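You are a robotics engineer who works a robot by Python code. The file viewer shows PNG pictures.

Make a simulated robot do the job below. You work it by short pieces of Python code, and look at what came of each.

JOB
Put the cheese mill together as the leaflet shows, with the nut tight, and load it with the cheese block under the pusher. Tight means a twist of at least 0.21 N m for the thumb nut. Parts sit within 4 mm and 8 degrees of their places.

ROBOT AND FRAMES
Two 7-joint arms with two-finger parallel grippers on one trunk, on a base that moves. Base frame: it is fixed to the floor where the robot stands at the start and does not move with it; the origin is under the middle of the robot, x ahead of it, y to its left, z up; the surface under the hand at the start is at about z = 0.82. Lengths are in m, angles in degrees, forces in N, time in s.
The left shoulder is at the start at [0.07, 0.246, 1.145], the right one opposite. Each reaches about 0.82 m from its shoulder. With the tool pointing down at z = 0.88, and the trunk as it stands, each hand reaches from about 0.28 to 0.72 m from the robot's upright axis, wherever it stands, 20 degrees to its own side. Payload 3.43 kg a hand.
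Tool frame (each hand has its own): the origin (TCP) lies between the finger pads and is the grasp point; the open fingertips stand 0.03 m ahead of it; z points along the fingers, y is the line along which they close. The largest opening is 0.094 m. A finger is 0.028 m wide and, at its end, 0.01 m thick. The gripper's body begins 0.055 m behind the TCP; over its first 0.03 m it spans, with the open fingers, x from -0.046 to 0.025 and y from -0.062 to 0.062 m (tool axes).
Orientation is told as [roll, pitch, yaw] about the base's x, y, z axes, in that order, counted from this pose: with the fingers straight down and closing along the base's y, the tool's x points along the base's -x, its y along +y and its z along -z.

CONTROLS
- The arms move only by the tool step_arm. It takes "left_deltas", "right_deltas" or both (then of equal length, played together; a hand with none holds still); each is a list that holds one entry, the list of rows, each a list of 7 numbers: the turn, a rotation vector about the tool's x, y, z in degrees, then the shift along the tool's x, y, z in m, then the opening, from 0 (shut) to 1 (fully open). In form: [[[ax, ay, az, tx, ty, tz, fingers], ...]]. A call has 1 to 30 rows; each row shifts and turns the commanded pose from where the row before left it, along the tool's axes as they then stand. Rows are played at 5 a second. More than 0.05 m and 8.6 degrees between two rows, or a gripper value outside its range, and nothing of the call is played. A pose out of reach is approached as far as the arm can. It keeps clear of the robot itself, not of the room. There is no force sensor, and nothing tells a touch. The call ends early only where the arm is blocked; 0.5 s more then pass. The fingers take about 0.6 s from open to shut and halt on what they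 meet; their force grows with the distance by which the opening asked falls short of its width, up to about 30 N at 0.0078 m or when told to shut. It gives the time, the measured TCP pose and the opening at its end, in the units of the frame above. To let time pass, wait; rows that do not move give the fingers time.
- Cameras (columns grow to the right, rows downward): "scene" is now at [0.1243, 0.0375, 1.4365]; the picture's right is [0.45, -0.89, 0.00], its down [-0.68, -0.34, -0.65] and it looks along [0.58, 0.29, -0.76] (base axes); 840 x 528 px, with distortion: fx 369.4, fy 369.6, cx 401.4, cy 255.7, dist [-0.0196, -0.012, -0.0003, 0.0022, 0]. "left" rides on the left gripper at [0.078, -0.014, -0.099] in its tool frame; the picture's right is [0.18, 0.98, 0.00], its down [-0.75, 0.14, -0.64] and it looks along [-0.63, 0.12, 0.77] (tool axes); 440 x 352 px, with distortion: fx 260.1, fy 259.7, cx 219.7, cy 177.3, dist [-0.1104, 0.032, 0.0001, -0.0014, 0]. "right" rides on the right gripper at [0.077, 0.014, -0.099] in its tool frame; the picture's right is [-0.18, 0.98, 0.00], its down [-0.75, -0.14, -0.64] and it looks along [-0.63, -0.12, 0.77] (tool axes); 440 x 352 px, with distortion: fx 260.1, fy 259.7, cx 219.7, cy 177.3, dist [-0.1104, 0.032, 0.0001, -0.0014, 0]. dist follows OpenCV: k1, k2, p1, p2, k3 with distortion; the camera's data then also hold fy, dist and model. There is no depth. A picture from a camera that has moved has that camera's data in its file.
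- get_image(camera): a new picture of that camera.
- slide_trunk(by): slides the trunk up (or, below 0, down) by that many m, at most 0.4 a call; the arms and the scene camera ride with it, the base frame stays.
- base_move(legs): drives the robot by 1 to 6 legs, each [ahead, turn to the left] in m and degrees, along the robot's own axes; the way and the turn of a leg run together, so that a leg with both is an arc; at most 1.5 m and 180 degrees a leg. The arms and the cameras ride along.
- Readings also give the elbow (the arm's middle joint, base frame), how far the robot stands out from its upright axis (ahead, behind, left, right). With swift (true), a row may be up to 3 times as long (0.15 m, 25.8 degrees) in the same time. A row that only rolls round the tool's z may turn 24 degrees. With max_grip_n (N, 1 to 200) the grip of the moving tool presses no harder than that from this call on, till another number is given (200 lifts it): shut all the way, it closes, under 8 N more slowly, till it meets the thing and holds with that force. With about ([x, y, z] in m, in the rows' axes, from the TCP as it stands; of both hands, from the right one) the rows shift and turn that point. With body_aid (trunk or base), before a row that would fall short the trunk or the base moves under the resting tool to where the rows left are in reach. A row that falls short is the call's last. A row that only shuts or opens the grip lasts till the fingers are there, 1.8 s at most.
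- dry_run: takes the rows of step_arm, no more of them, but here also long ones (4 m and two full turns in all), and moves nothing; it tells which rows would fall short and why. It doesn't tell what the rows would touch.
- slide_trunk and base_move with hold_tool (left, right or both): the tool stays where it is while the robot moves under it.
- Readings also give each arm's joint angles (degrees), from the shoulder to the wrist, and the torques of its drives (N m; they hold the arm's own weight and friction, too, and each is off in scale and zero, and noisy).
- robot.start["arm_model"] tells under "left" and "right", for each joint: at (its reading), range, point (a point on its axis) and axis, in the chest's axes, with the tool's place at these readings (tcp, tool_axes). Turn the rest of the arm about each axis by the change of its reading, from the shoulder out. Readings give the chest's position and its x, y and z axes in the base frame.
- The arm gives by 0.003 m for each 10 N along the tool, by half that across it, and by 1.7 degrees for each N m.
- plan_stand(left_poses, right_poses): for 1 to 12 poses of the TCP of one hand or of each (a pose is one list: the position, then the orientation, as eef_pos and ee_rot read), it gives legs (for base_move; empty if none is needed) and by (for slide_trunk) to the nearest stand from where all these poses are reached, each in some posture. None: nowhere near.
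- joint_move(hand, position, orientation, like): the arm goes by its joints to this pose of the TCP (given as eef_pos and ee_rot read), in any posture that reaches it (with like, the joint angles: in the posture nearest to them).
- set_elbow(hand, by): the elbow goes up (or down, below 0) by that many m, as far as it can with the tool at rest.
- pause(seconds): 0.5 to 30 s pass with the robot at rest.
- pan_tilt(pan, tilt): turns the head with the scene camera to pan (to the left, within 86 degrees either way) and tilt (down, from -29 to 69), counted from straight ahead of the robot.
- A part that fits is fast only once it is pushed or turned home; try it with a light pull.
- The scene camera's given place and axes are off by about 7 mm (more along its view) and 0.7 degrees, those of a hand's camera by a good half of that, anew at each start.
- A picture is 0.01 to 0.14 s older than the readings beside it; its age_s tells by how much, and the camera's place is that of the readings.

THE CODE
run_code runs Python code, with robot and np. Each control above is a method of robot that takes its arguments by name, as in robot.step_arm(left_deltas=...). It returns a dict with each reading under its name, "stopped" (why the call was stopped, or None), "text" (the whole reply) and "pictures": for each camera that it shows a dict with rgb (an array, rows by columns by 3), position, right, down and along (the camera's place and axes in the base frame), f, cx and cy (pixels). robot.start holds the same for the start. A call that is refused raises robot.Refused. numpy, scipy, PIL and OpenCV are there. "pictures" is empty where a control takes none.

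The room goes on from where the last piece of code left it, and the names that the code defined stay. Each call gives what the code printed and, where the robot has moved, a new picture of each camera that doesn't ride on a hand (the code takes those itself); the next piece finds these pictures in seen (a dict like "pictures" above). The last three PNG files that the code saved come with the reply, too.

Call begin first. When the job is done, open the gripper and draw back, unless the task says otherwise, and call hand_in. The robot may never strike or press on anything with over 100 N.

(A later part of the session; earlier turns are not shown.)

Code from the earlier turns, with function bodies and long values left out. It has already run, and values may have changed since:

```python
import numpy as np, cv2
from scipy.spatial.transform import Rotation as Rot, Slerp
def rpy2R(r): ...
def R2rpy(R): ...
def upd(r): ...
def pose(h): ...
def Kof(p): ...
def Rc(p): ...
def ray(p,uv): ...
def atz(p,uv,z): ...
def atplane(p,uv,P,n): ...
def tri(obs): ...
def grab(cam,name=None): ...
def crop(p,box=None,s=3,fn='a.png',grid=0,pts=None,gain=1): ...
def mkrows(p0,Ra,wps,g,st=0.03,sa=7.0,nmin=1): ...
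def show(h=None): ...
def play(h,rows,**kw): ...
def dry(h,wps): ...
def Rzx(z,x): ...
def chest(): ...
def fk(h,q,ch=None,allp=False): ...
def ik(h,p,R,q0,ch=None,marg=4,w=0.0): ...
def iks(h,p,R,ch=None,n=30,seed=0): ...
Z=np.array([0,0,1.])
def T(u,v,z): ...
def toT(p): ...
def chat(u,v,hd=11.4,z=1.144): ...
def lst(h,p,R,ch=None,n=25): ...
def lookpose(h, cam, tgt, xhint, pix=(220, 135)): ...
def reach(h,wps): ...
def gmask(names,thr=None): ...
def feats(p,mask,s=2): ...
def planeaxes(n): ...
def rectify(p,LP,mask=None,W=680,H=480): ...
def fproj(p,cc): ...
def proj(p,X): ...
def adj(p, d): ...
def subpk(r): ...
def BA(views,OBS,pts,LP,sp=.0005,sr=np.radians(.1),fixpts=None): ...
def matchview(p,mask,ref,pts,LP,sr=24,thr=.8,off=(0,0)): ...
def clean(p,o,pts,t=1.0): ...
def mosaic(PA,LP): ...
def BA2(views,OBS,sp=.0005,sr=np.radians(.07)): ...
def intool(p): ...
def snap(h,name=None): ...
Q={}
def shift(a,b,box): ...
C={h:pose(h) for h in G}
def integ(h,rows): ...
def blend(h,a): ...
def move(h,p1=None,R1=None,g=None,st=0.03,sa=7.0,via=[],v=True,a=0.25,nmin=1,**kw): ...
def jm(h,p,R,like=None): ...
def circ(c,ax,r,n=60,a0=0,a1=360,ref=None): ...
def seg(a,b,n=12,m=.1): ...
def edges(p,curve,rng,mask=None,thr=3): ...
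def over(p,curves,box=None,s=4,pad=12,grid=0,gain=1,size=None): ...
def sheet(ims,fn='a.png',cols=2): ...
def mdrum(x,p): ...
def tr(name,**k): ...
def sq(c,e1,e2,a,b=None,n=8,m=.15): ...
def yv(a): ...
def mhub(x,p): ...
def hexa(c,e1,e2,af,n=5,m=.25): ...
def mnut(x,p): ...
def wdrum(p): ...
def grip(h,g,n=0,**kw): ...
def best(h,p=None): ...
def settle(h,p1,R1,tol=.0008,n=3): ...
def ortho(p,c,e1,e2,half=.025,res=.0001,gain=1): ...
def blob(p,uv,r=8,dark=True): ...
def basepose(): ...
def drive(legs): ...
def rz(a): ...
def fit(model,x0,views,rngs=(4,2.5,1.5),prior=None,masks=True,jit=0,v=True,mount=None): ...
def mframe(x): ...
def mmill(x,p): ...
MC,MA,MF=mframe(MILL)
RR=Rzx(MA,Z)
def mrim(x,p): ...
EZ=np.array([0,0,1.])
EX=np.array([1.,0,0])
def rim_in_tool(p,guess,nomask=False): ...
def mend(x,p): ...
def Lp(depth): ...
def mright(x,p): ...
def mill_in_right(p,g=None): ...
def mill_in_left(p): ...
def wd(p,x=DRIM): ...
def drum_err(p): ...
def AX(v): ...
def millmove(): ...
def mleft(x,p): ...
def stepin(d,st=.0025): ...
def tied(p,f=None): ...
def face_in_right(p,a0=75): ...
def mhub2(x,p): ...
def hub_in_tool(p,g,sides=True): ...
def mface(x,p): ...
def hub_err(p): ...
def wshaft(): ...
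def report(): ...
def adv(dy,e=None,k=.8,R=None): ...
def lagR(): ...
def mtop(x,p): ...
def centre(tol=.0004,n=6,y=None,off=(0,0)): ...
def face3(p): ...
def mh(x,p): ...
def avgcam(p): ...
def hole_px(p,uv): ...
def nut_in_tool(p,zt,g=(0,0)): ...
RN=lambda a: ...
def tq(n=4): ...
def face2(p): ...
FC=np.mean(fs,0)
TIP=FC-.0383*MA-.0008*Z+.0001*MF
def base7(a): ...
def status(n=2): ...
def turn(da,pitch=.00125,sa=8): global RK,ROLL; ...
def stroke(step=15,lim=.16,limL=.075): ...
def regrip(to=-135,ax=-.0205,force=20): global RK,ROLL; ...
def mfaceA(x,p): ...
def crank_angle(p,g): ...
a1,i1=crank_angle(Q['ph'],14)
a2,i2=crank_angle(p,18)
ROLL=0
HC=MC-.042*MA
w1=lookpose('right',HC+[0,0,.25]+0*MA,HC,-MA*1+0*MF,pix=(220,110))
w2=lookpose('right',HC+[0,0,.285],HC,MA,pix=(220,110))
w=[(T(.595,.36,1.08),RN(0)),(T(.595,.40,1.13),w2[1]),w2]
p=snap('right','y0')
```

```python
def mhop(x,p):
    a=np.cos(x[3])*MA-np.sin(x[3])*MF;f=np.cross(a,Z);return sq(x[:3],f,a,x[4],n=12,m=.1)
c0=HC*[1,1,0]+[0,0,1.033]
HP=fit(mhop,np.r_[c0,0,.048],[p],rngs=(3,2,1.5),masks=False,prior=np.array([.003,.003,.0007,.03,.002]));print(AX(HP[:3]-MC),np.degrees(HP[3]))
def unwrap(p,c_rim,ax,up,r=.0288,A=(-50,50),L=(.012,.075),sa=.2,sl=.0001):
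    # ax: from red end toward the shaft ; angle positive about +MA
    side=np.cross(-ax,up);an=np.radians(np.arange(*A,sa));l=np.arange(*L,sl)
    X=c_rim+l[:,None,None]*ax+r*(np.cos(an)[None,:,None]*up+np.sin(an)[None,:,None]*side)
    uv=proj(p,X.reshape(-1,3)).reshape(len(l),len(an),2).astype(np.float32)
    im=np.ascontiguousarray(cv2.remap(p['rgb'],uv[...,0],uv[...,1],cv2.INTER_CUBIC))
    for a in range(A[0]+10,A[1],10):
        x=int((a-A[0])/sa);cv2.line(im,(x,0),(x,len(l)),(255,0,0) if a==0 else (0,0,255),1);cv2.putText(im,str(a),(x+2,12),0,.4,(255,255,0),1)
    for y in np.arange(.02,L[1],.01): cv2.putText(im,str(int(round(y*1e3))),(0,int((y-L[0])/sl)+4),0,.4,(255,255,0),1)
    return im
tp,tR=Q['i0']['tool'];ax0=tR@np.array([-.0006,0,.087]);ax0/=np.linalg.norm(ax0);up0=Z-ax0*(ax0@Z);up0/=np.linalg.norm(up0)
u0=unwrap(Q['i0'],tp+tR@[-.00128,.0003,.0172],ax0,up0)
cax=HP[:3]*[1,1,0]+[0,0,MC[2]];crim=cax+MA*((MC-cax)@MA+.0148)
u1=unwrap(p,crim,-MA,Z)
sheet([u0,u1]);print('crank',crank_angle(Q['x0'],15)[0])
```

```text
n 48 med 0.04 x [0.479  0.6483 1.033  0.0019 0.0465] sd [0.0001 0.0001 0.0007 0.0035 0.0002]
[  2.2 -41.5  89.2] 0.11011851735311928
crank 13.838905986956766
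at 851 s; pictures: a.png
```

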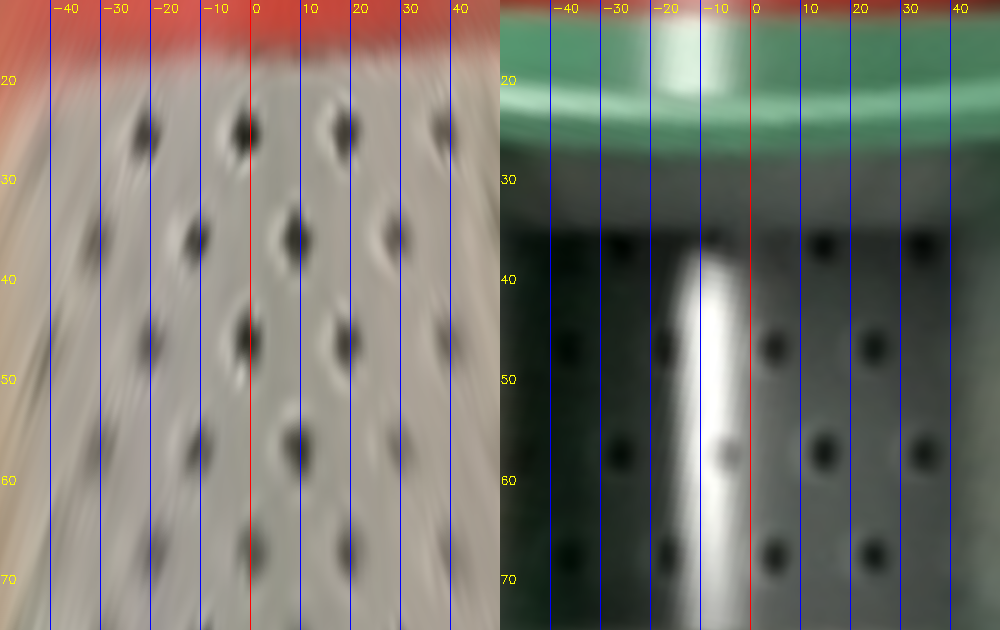

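```python
ims=[]
for k in('o0r','dh1'):
    t=intool(Q[k])
    def mm_(x,p): 
        c=np.r_[x[:2],x[2]];return [circ(c,EZ,.029,30,105,255,ref=EX)]
    x=fit(mm_,[0,0,.006],[t],rngs=(4,2,1.5),masks=False,prior=np.array([.002,.001,.002]))
    ims.append(unwrap(t,np.r_[x[:2],.095],-EZ,EX,L=(.02,.085)))
    def ms(y,p):
        R=rz(np.degrees(y[0]));c=np.r_[x[:2]+y[2:4],y[1]];return [seg(c+.0045*(R[:,0]-R[:,1]),c+.0045*(R[:,0]+R[:,1]),12,.12)]
    for z in(-.023,):
        y=fit(ms,[.05,z,0,0],[t],rngs=(3,2,1.5),masks=False,prior=np.array([1,.003,.0001,.0001]));print(k,'square',np.degrees(y[0]))
    ims.append(over(t,ms(y,t),size=50,s=10,gain=1.3))
sheet(ims)
```

```text
n 27 med 0.06 x [ 0.0002 -0.0001  0.0073] sd [0.0006 0.0001 0.0005]
n 0 med nan x [ 0.05  -0.023  0.     0.   ] sd [1.     0.003  0.0001 0.0001]
o0r square 2.8647889756541165
n 27 med 0.14 x [-0.0007 -0.0002  0.008 ] sd [0.0006 0.0001 0.0006]
n 12 med 0.13 x [ 0.0617 -0.0237 -0.     -0.    ] sd [0.0312 0.0001 0.0001 0.0001]
dh1 square 3.532312258727191
at 851 s; pictures: a.png
```

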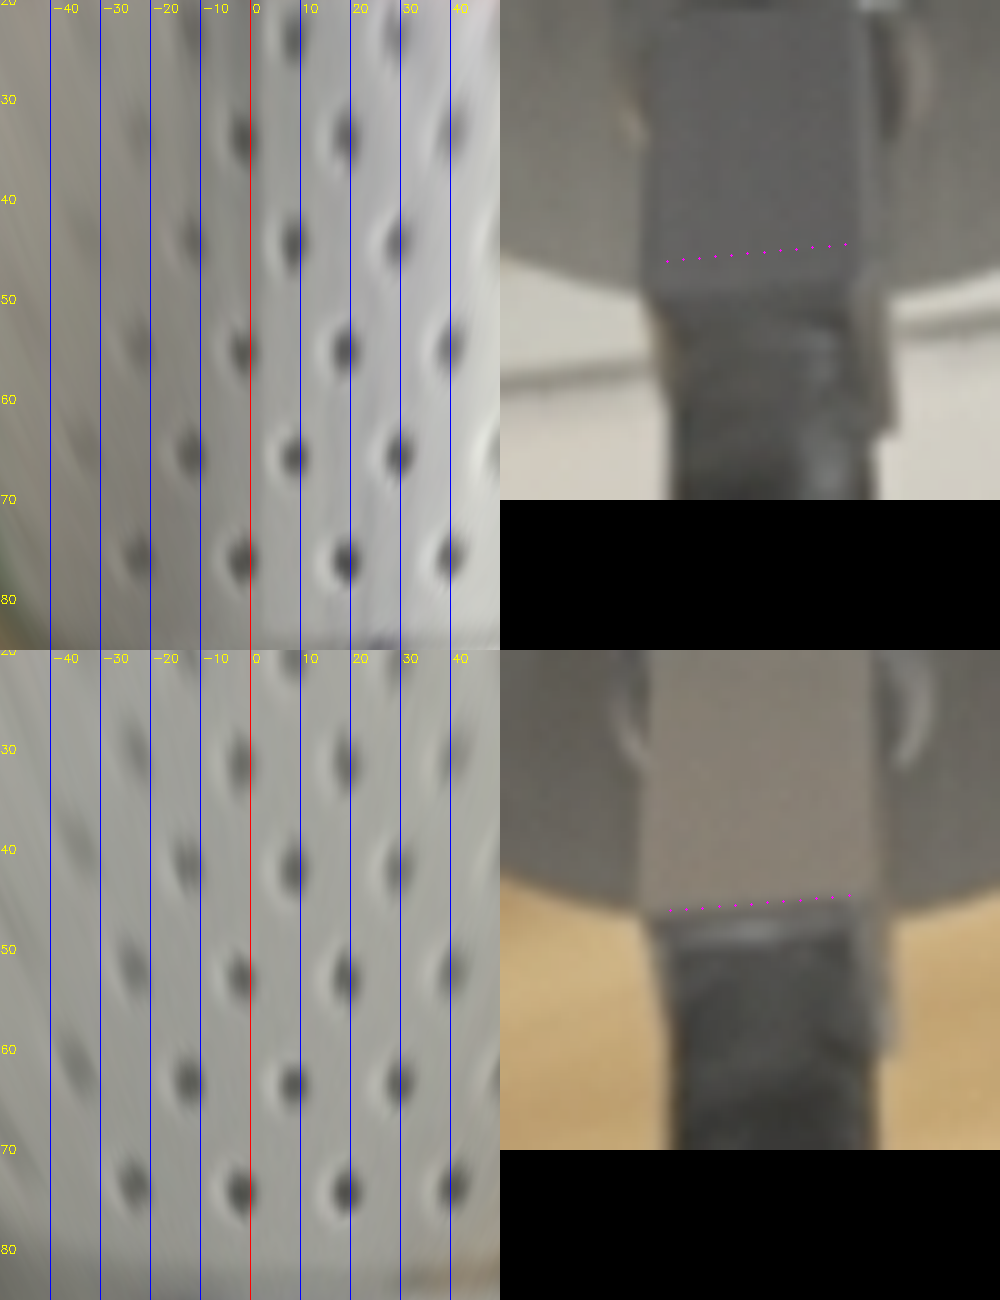

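```python
Q['y0']=p;HOP=HP.copy()
move('right',T(.595,.40,1.13),w2[1],st=.025)
bl=best('left');print(AX(bl[0]-C['left'][0]))
RL2=C['left'][1]@rz(9.8);move('left',C['left'][0],RL2,a=0,sa=3)
RH=Rzx(MA-Z,MA+Z)
def handle(ang,d=.052): return FC-.0009*Z-d*MA-.080*(np.cos(np.radians(ang))*Z+np.sin(np.radians(ang))*MF)
hp0=handle(4.1)-.018*RH[:,2]
w=[(T(.595,.34,1.05),RH),(hp0-.07*RH[:,2],RH),(hp0-.035*RH[:,2],RH)]
if reach('right',w): move('right',*w[-1],via=w[:-1],g=.45,st=.015)
p=snap('right','z0')
sheet([over(p,[circ(handle(4.1,.065),MA,.009,16),seg(FC-.013*MA,handle(4.1,.013),20)],box=(120,0,330,210),s=3),crop(snap('scene'),box=(340,220,480,350),s=5,fn=None)])
```

```text
right err [-0.8 -0.   1.8] [0.4 0.1 0.3] gap 0.0938 q [160   3  25  96  29 -62 124] el [0.25 0.23 1.41] trunk 1.1415
[-0.8 -0.3  0.2]
left err [-0.8 -1.3  0.5] [-0.2  0.2 -0.1] gap 0.0569 q [112  38  16  86  79 -97  55] el [0.22 0.9  1.21] trunk 1.1415
right err [ 0.3 -2.6 -1.3] [-0.1 -0.3 -0. ] gap 0.0422 q [122  19  31 101  29 -30  81] el [0.38 0.18 1.27] trunk 1.1415
at 858 s; pictures: scene, a.png
```

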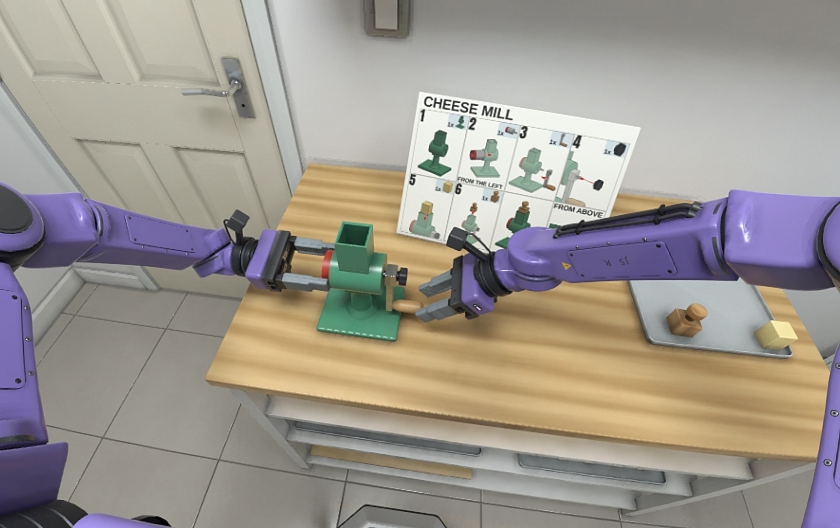

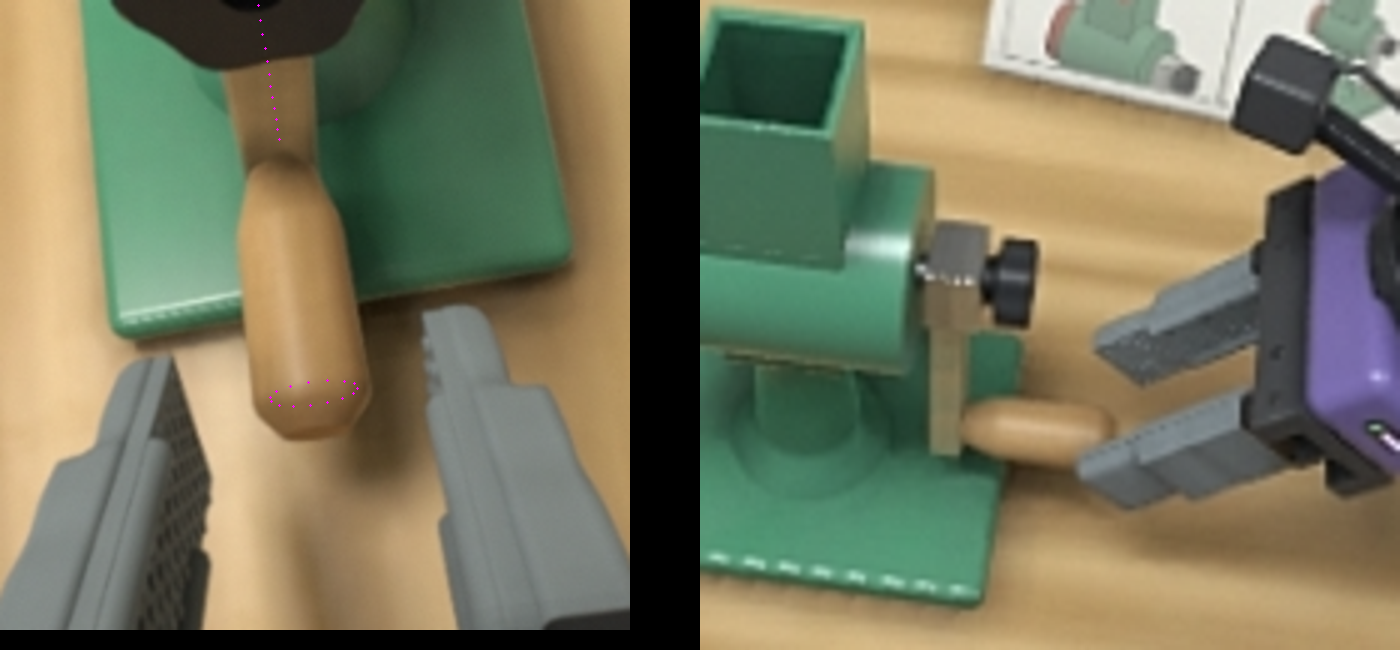

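```python
move('right',hp0-.003*RH[:,2],RH,st=.008);
sa_=snap('scene');crop(sa_,box=(360,270,440,330),s=10,grid=10,fn='b.png')
def hshift():
    s=snap('scene');return (shift(sa_,s,(383,298,397,315))-shift(sa_,s,(312,322,345,340))).round(2)
move('right',C['right'][0]+.007*MF,RH,a=0,st=.002,v=False)
for i in range(11):
    t,s=tq(3);b=best('right');print('finger at',AX(b[0]-hp0),'cmd',AX(C['right'][0]-hp0)[0],'tqL %.2f'%(t[1]-.09),'handle px',hshift(),'rotL',np.degrees(Rot.from_matrix(C['left'][1].T@best('left')[1]).as_rotvec()).round(1))
    if abs(t[1]-.09)>.3 or hshift()[1]<-2.2: break
    move('right',C['right'][0]+.001*MF,RH,a=0,v=False)
sheet([crop(snap('right'),box=(120,0,330,210),s=3,fn=None),crop(snap('scene'),box=(340,220,480,350),s=5,fn=None)])
```

```text
right err [ 1.5 -2.2 -1.2] [-0.3 -0.3 -0. ] gap 0.0422 q [117  16  33  98  29 -27  80] el [0.4  0.2  1.25] trunk 1.1415
finger at [ 6.5 -3.8  1.8] cmd 7.3 tqL -0.00 handle px [-0.1  -0.12] rotL [-0.2  0.1 -0.1]
finger at [ 8.5 -4.1  0.3] cmd 8.3 tqL 0.05 handle px [-0.15 -0.33] rotL [-0.1  0.1 -0.2]
finger at [ 9.6 -4.   1. ] cmd 9.3 tqL 0.07 handle px [-0.11 -0.66] rotL [-0.1  0.1 -0.1]
finger at [10.7 -3.   0.6] cmd 10.3 tqL 0.04 handle px [-0.09 -1.14] rotL [-0.1  0.2 -0. ]
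finger at [11.9 -3.5  1.7] cmd 11.3 tqL 0.00 handle px [-0.01 -1.57] rotL [-0.1  0.2 -0.1]
finger at [13.  -2.5  2.7] cmd 12.3 tqL 0.04 handle px [ 0.1  -2.01] rotL [-0.1  0.2 -0. ]
finger at [14.1 -3.1  2.8] cmd 13.3 tqL 0.05 handle px [ 0.24 -2.62] rotL [-0.1  0.2 -0. ]
at 875 s; pictures: scene, b.png, a.png
```

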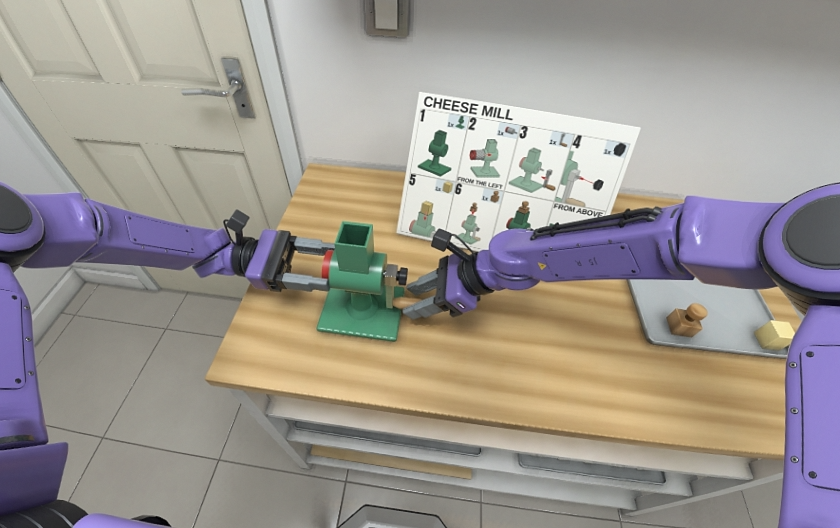

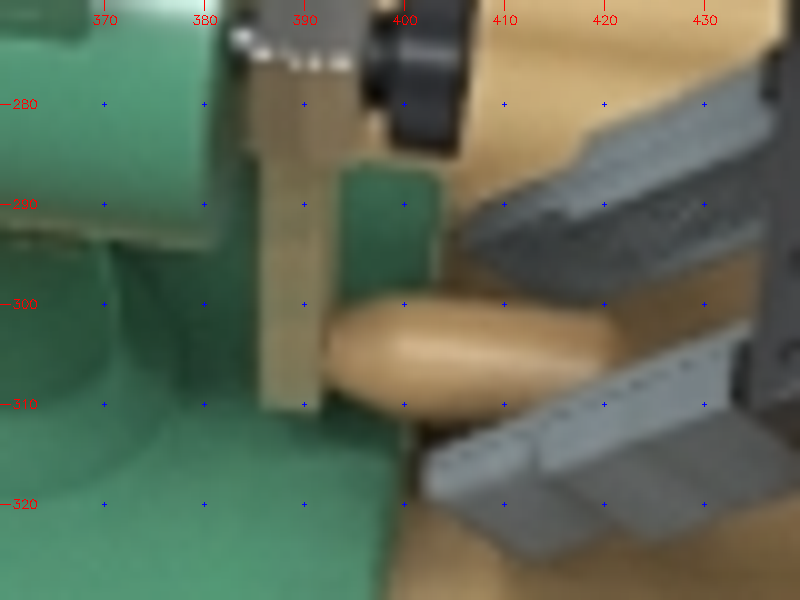

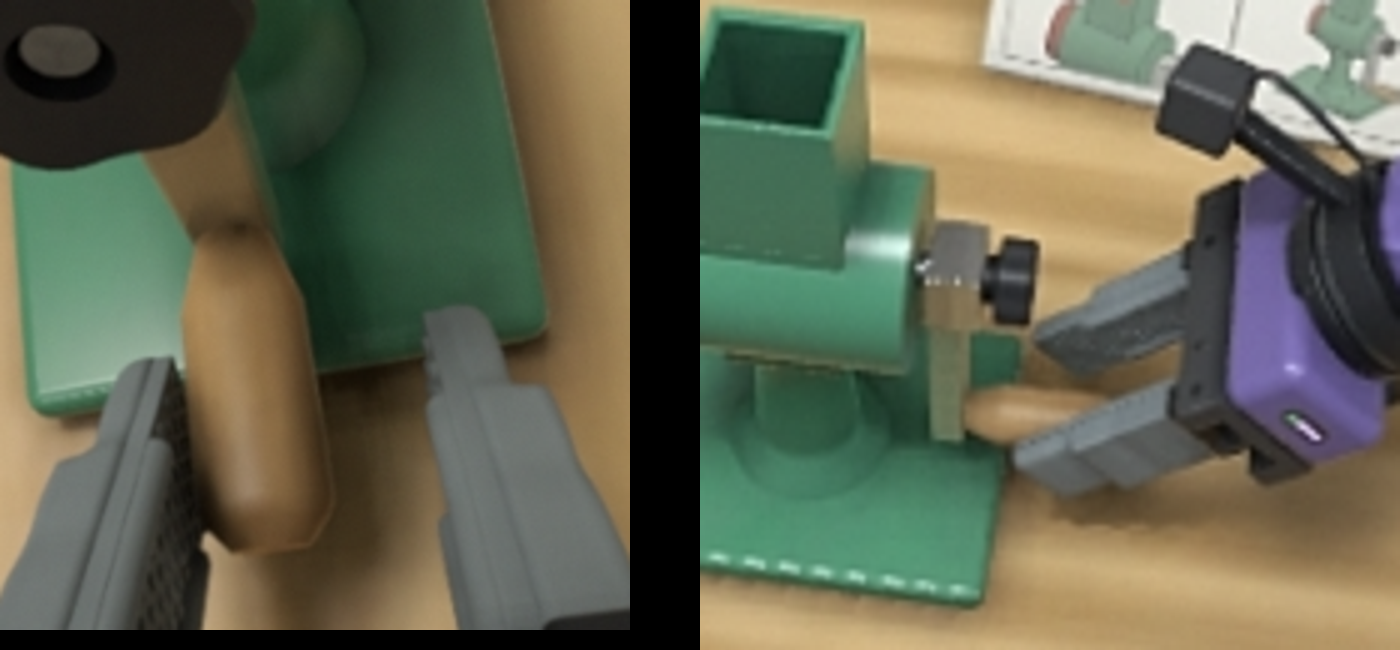

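```python
print(C['right'][0], pose('right')[0])
print(C['right'][1])
print(MC,MA,MF,FC,TIP)
print(HOP)
print(w2)
print(hp0)
```

```text
[0.50448428 0.54095061 0.87879722] [0.5049 0.5409 0.8799]
[[-0.12688198  0.98376924 -0.12688198]
 [ 0.6956299   0.17943822  0.6956299 ]
 [ 0.70710678  0.         -0.70710678]]
[0.46939999 0.68873085 0.94374015] [-0.17943822  0.98376924  0.        ] [ 0.98376924  0.17943822 -0.        ] [0.48495869 0.6059478  0.94494231] [0.49192955 0.56828738 0.94414231]
[0.47897631 0.64830721 1.03295828 0.00192193 0.0464866 ]
(array([0.47565176, 0.61908861, 1.10541102]), array([[-0.16258418,  0.98662955,  0.01133695],
       [ 0.89136703,  0.14193957,  0.43048575],
       [ 0.4231208 ,  0.08009555, -0.90252617]]))
[0.49094639 0.54124411 0.87697497]
at 875 s; pictures: none, as the robot has not moved
```

```python
RH=C['right'][1].copy()
p=C['right'][0]-0.008*MF
move('right',p,RH,st=0.004)
p=p-0.07*RH[:,2]
move('right',p,RH,st=0.015)
a=snap('right','hb1'); s=snap('scene','hb1s')
print(a['rgb'].shape)
sheet([crop(a,s=2,fn='t.png'),crop(s,s=1,fn='t.png')],fn='a.png')
print(robot.pause(seconds=0.5)['text'])
```

```text
right err [ 1.1  1.3 -0.7] [ 0.2 -0.1  0. ] gap 0.0423 q [116  15  33  96  30 -28  80] el [0.4  0.2  1.25] trunk 1.1415
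right err [ 0.4 -1.8 -0.3] [ 0.2 -0.2  0.1] gap 0.0423 q [126  23  29 102  28 -34  84] el [0.38 0.16 1.28] trunk 1.1433
(352, 440, 3)
clock: 877.6
left_eef_pos: [0.4635, 0.7188, 0.9451]
left_ee_rot: [-93.3, 80.2, 7.0]
left_finger_gap: 0.0569
left_joint angles: [111.5, 37.9, 16.2, 85.6, 79.3, -97.4, 55.1]
left_joint torques: [17.0, -3.18, 6.19, -2.02, 0.57, -0.22, 0.1]
left_elbow: [0.2174, 0.9025, 1.2036]
right_eef_pos: [0.5062, 0.4889, 0.928]
right_ee_rot: [0.3, 45.2, -79.5]
right_finger_gap: 0.0423
right_joint angles: [126.3, 22.6, 28.8, 102.4, 27.6, -34.6, 84.0]
right_joint torques: [15.87, 0.09, 5.84, -5.41, 0.08, 0.11, 0.1]
right_elbow: [0.3766, 0.158, 1.28]
trunk travel left (down, up): [-0.723, 0.117]
robot x, y, heading: [0.0024, 0.4393, 11.2]
stands out: [0.563, 0.272, 0.491, 0.418]
chest position: [0.0072, 0.4352, 1.1433]
chest axes: [[0.9803, 0.1975, 0.0], [-0.1975, 0.9803, -0.0004], [-0.0001, 0.0004, 1.0]]
head pan, tilt: [7.9, 50.0]
at 878 s; pictures: scene, t.png, a.png
```

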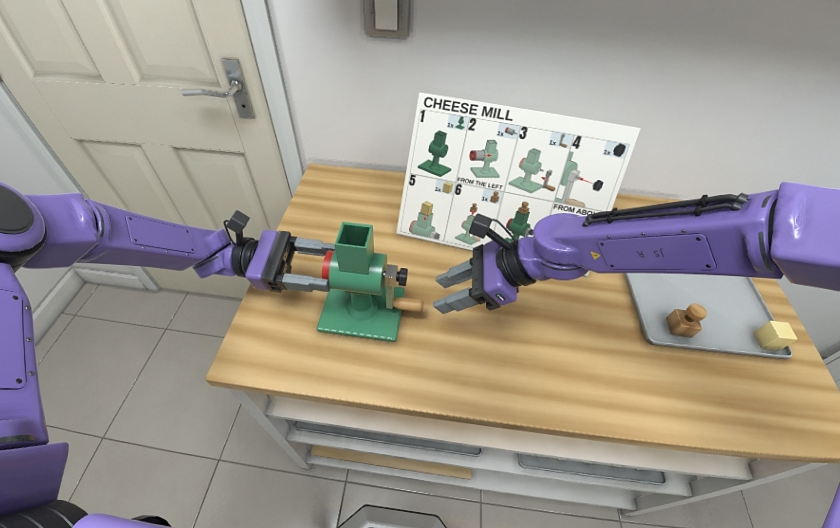

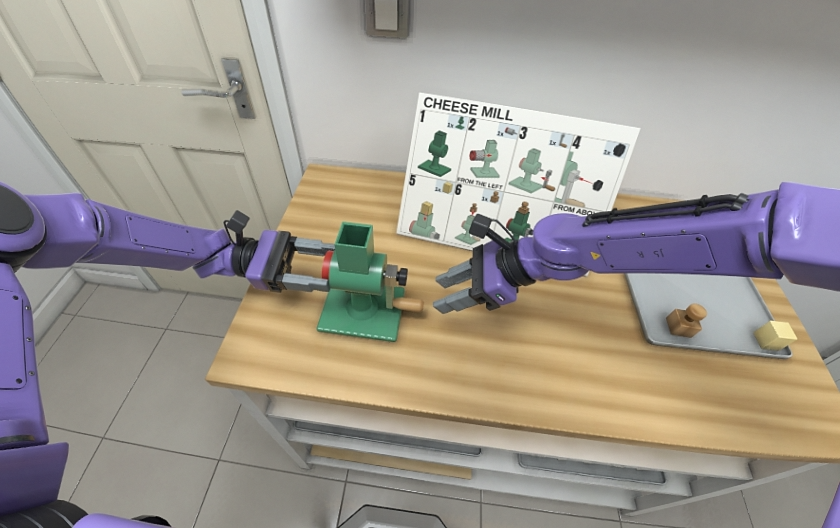

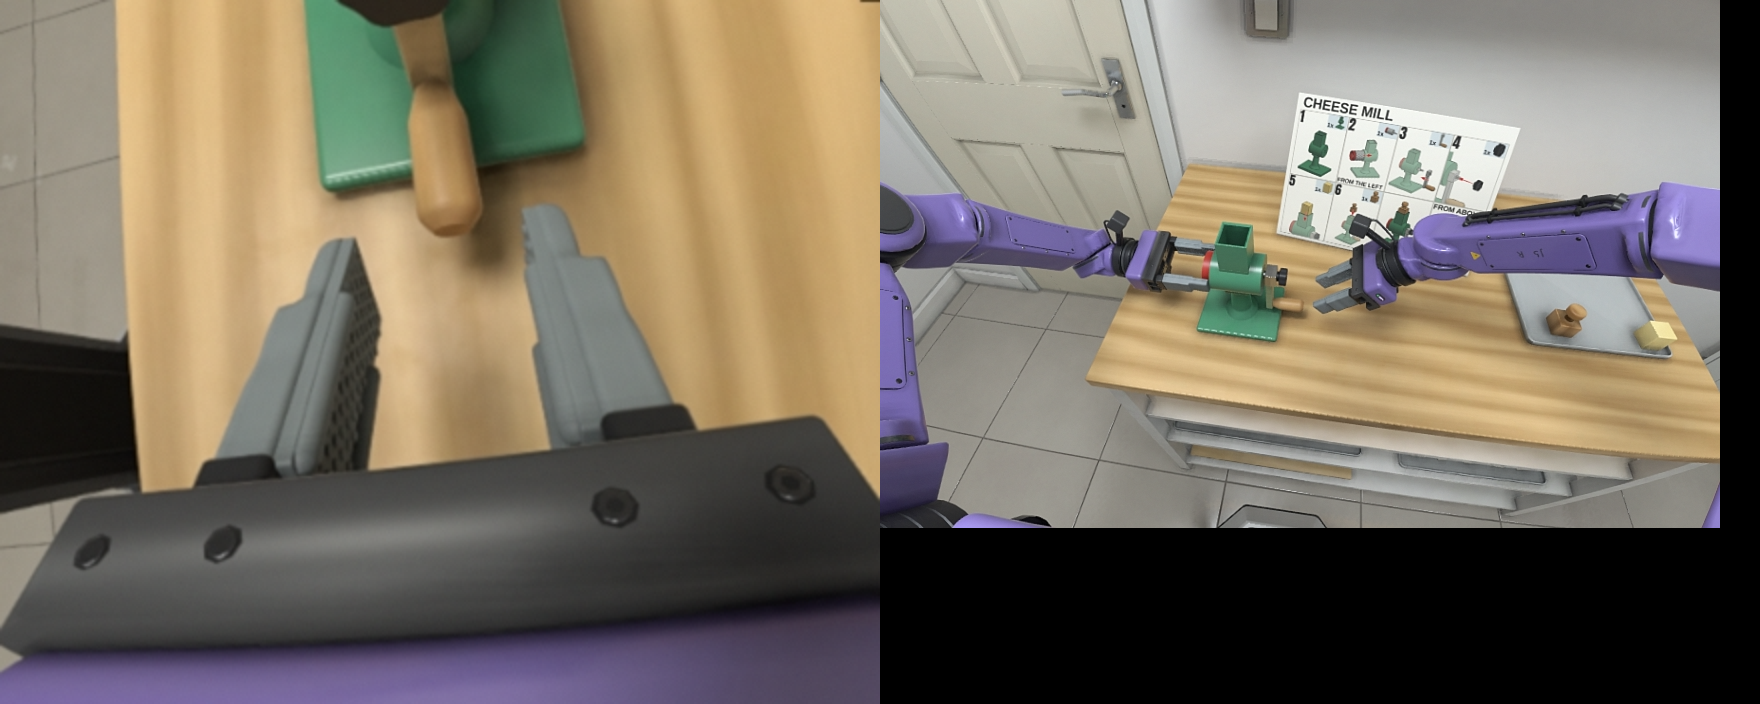

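```python
pt=TIP-0.10*MA
print(reach('right',[(pt,RN(0))]))
move('right',pt,RN(0),st=0.015,sa=5)
a=snap('right','ck10')
crop(a,s=3,fn='a.png')
```

```text
True
right err [-1.1 -0.8 -0.1] [-0.1  0.  -0. ] gap 0.0423 q [ 92  46  54  94  48 -60  60] el [0.38 0.06 1.13] trunk 1.1433
at 880 s; pictures: scene, a.png
```

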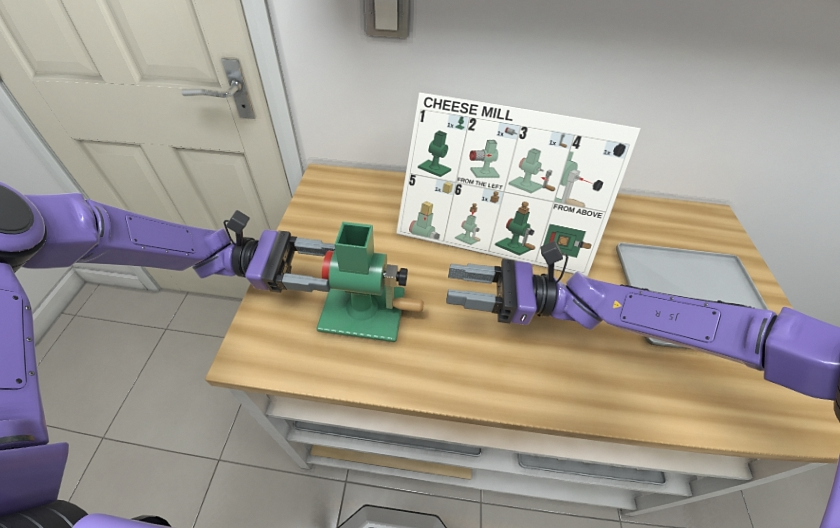

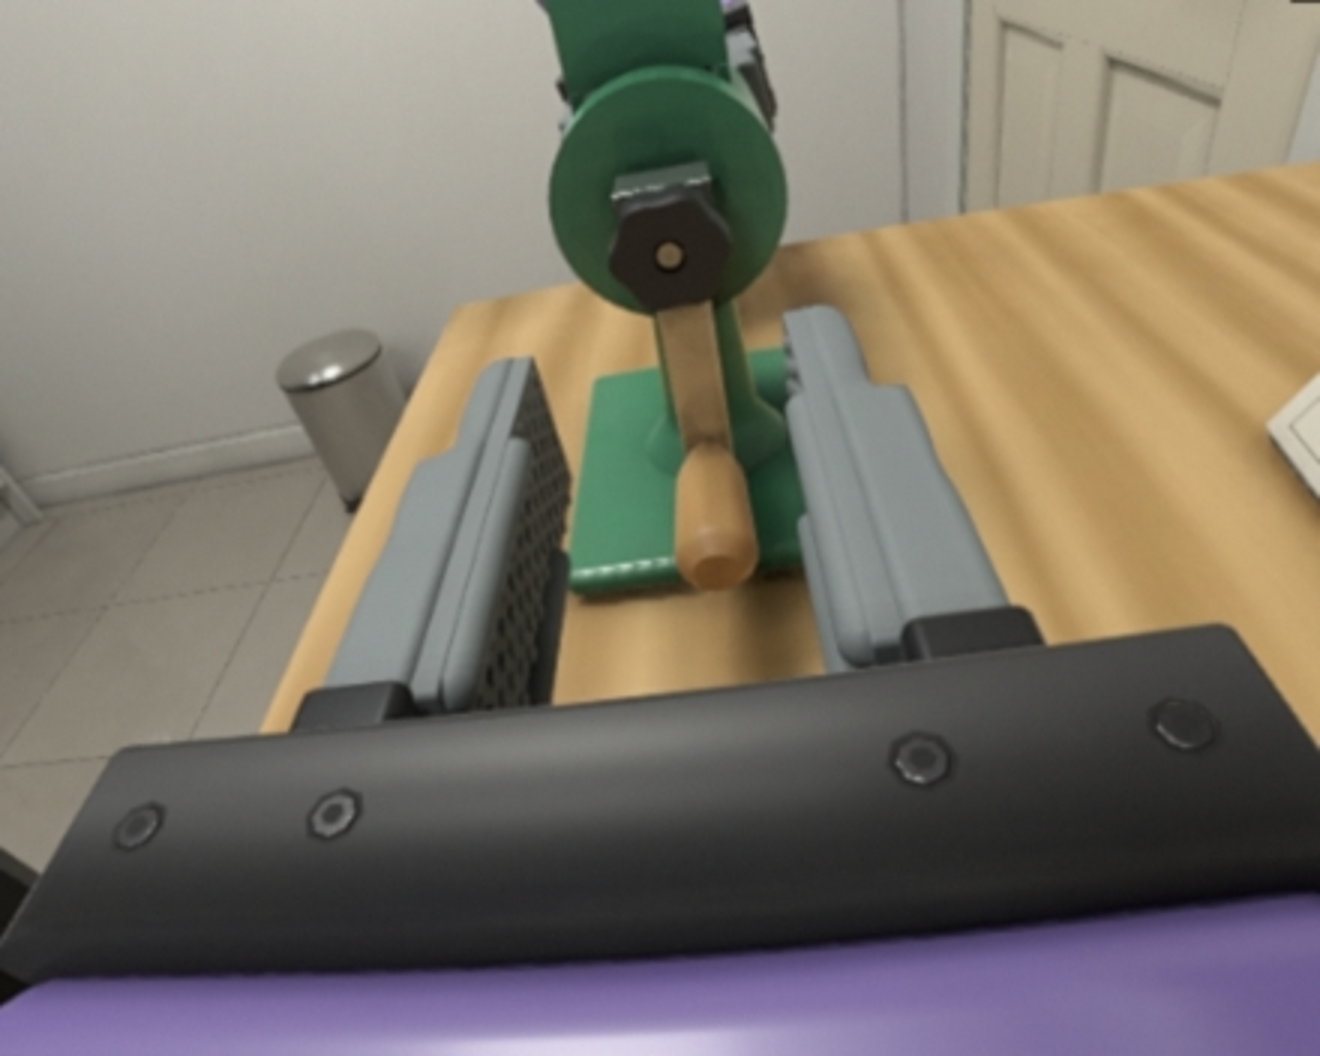

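```python
ims=[]
for n,g in [('ck10',0),('y0',4),('z0',4),('tight',14)]:
    try:
        an,im=crank_angle(Q[n],g);print(n,Q[n].get('hand'),an);ims.append(im)
    except Exception as e: print(n,e)
def nutview(p):
    q=tied(p,face2(p))
    return ortho(q,TIP-0.002*MA,-MF*-1,Z,half=0.025,res=0.0001,gain=1.6)
for n in ['ck10','y0','z0','tight']:
    try: ims.append(nutview(Q[n]))
    except Exception as e: print(n,e)
sheet(ims,cols=4)
```

```text
ck10 right -0.644404760474275
y0 right 18.599705128866287
z0 right 4.0
tight right 14.735965535206871
at 880 s; pictures: none, as the robot has not moved
```

View /tmp/a.png

```text
The path /tmp/a.png does not exist. Please provide a valid path.
```

View /workdir/runs/start0/a.png

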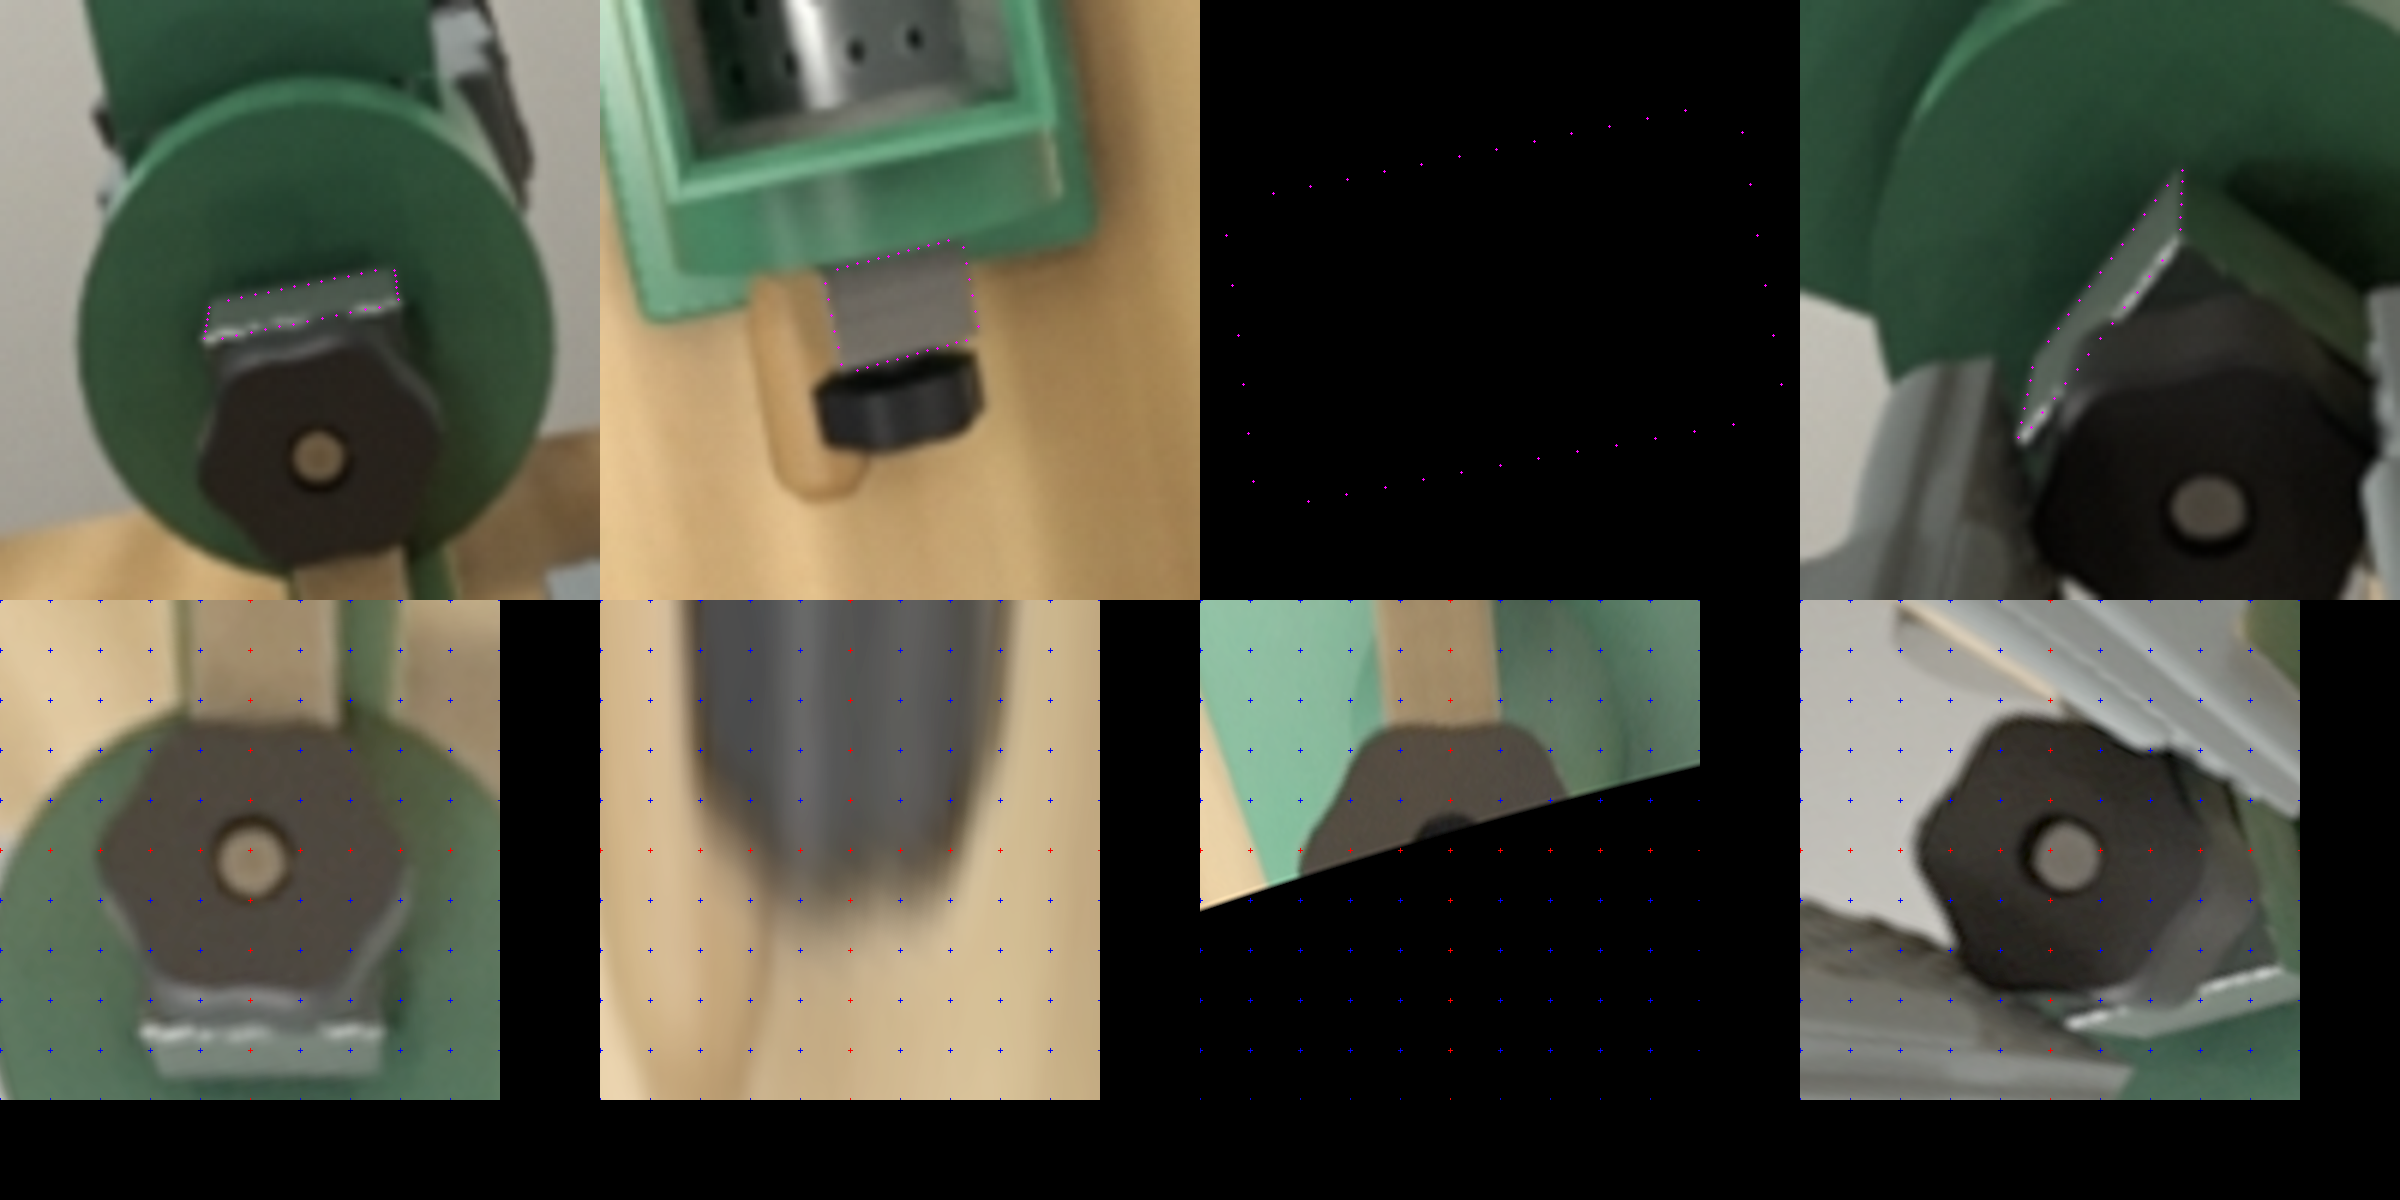

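```python
ims=[]
for n in ['w9','tight','ph','x0','h9b','ck10']:
    p=Q[n]
    print(n,p.get('hand'), AX(p['tool'][0]-TIP).round(1) if 'tool' in p else None, np.degrees(Rot.from_matrix(RR.T@p['tool'][1]).as_rotvec()).round(1) if 'tool' in p else None)
    ims.append(ortho(p,TIP-0.002*MA,MF,-Z,half=0.025,res=0.0001,gain=1.6))
sheet(ims,cols=3,fn='b.png')
```

```text
w9 right [  0.7 -94.7   0. ] [  -0.     0.1 -135.1]
tight right [  0.3 -21.   -0.7] [ 0.2  0.1 57.4]
ph right [ -1.1 -21.7   0.5] [ 0.1  0.1 20. ]
x0 right [  -0.7 -109.9   -0.1] [-0.   0.2 -0.2]
h9b scene None None
ck10 right [  -0.3 -101.    -0.8] [-0.1 -0.2  0.1]
at 880 s; pictures: b.png
```

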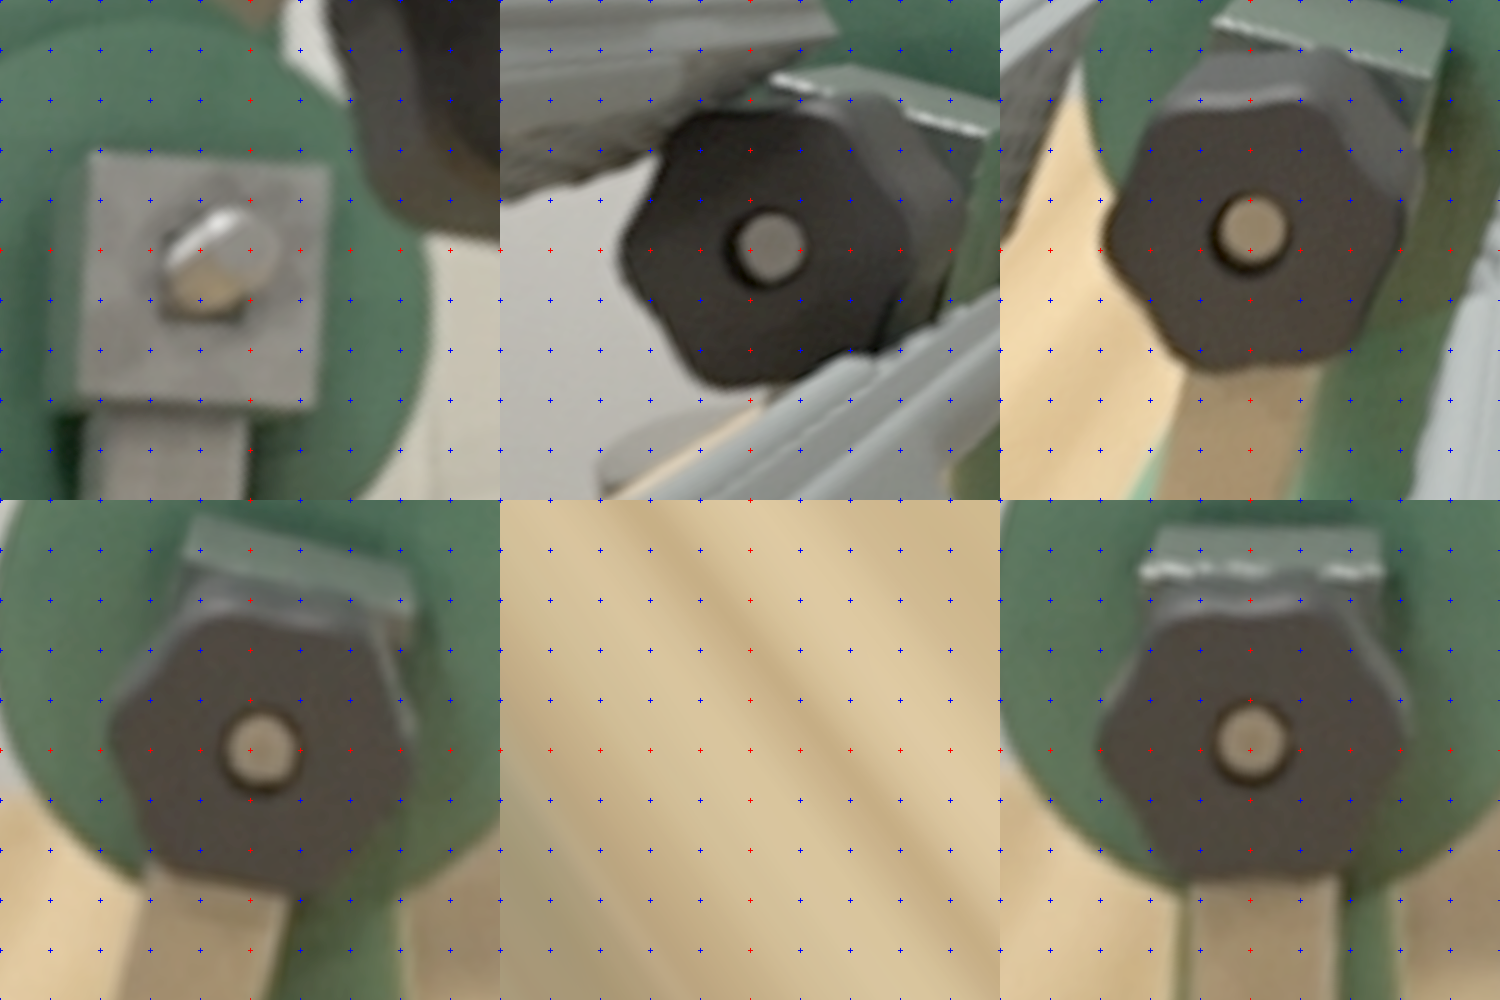

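```python
p1=C['right'][0]+np.array([0,0,.10])-0.02*MA
Rm=Rzx(MA-1.0*Z,MA+Z)
wps=[(p1,Rm),(T(.595,.42,1.13),w2[1]),w2]
print(reach('right',wps))
move('right',w2[0],w2[1],via=wps[:-1],st=0.025,sa=6)
a=snap('right','hp1')
x=fit(mhop,HOP,[a],rngs=(4,2.5,1.5),prior=np.array([.003,.003,.001,.02,.0005]))
print(AX(x[:3]-MC), AX(HOP[:3]-MC))
sheet([crop(a,s=2,fn=None),over(a,mhop(x,a),size=170,s=4)])
```

```text
True
right err [ 2.6  0.7 -1.7] [-0.1  0.3 -0.1] gap 0.0423 q [152  -9  34  85  27 -57 134] el [0.26 0.29 1.38] trunk 1.1415
n 45 med 0.06 x [0.4786 0.6479 1.0332 0.0029 0.0467] sd [0.0001 0.0001 0.0009 0.0036 0.0002]
[  1.8 -41.9  89.4] [  2.2 -41.5  89.2]
at 884 s; pictures: scene, a.png
```

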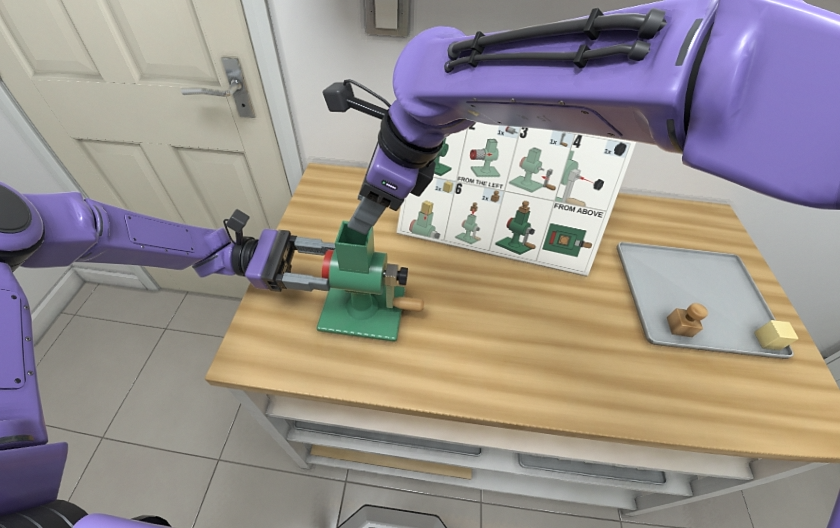

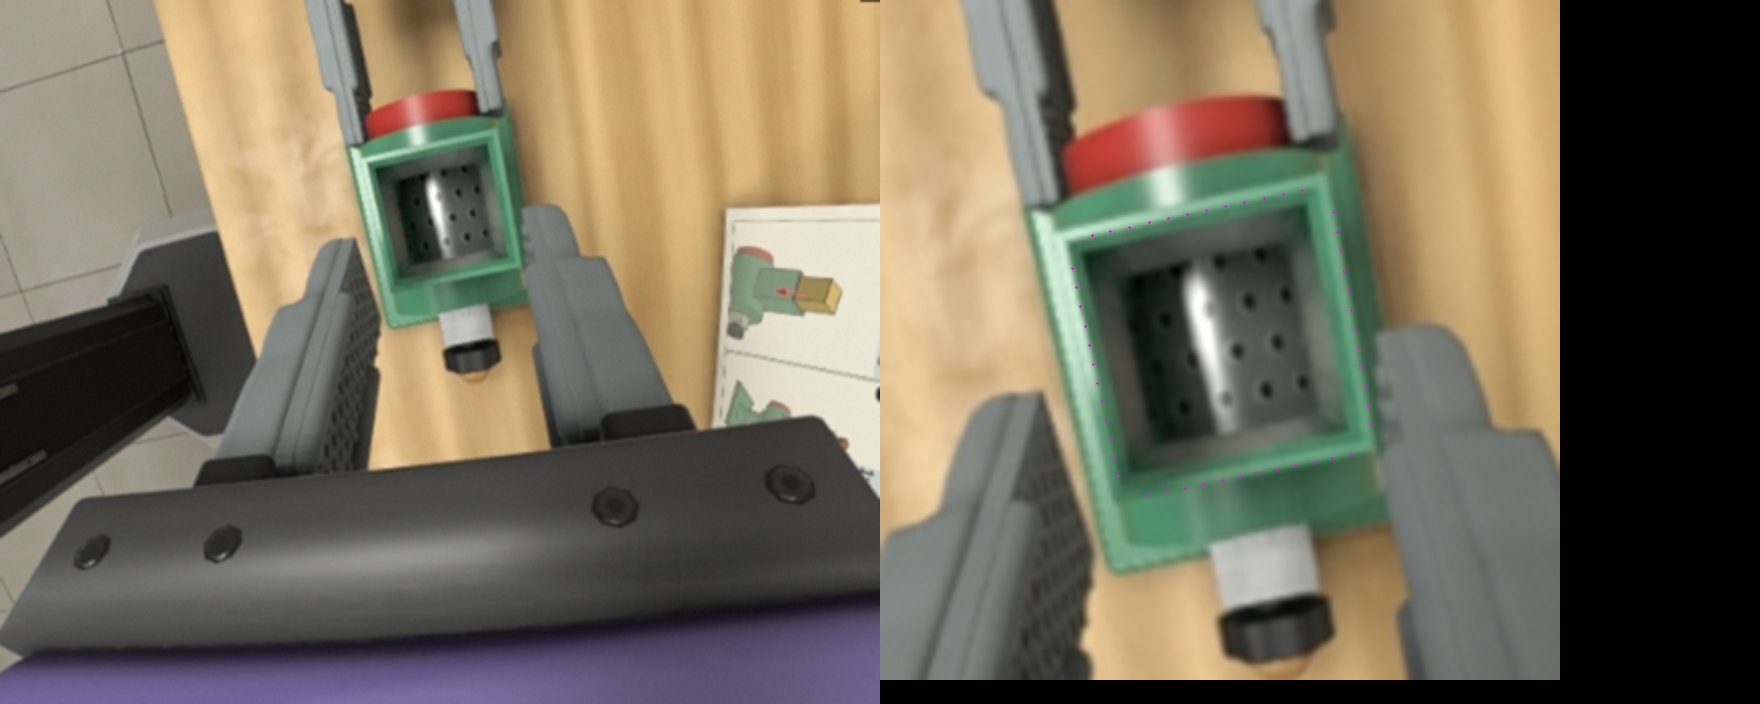

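```python
a=Q['hp1'];HP1=x.copy()
q=dict(a);q['position']=a['position']-(HP1[:3]-(MC-0.042*MA+0.0892*Z))*np.array([1,1,0])
y=Q['y0'];xy=fit(mhop,HOP,[y],rngs=(4,2.5,1.5),prior=np.array([.003,.003,.001,.02,.0005]));qy=dict(y);qy['position']=y['position']-(xy[:3]-(MC-0.042*MA+0.0892*Z))*np.array([1,1,0])
rim=MC+0.014*MA
sheet([unwrap(q,rim,-MA,Z),unwrap(qy,rim,-MA,Z),ortho(a,HP1[:3],MF,-MA,half=.032)],cols=3)
```

```text
n 48 med 0.04 x [0.479  0.6483 1.033  0.0019 0.0465] sd [0.0001 0.0001 0.0009 0.0035 0.0002]
at 884 s; pictures: a.png
```

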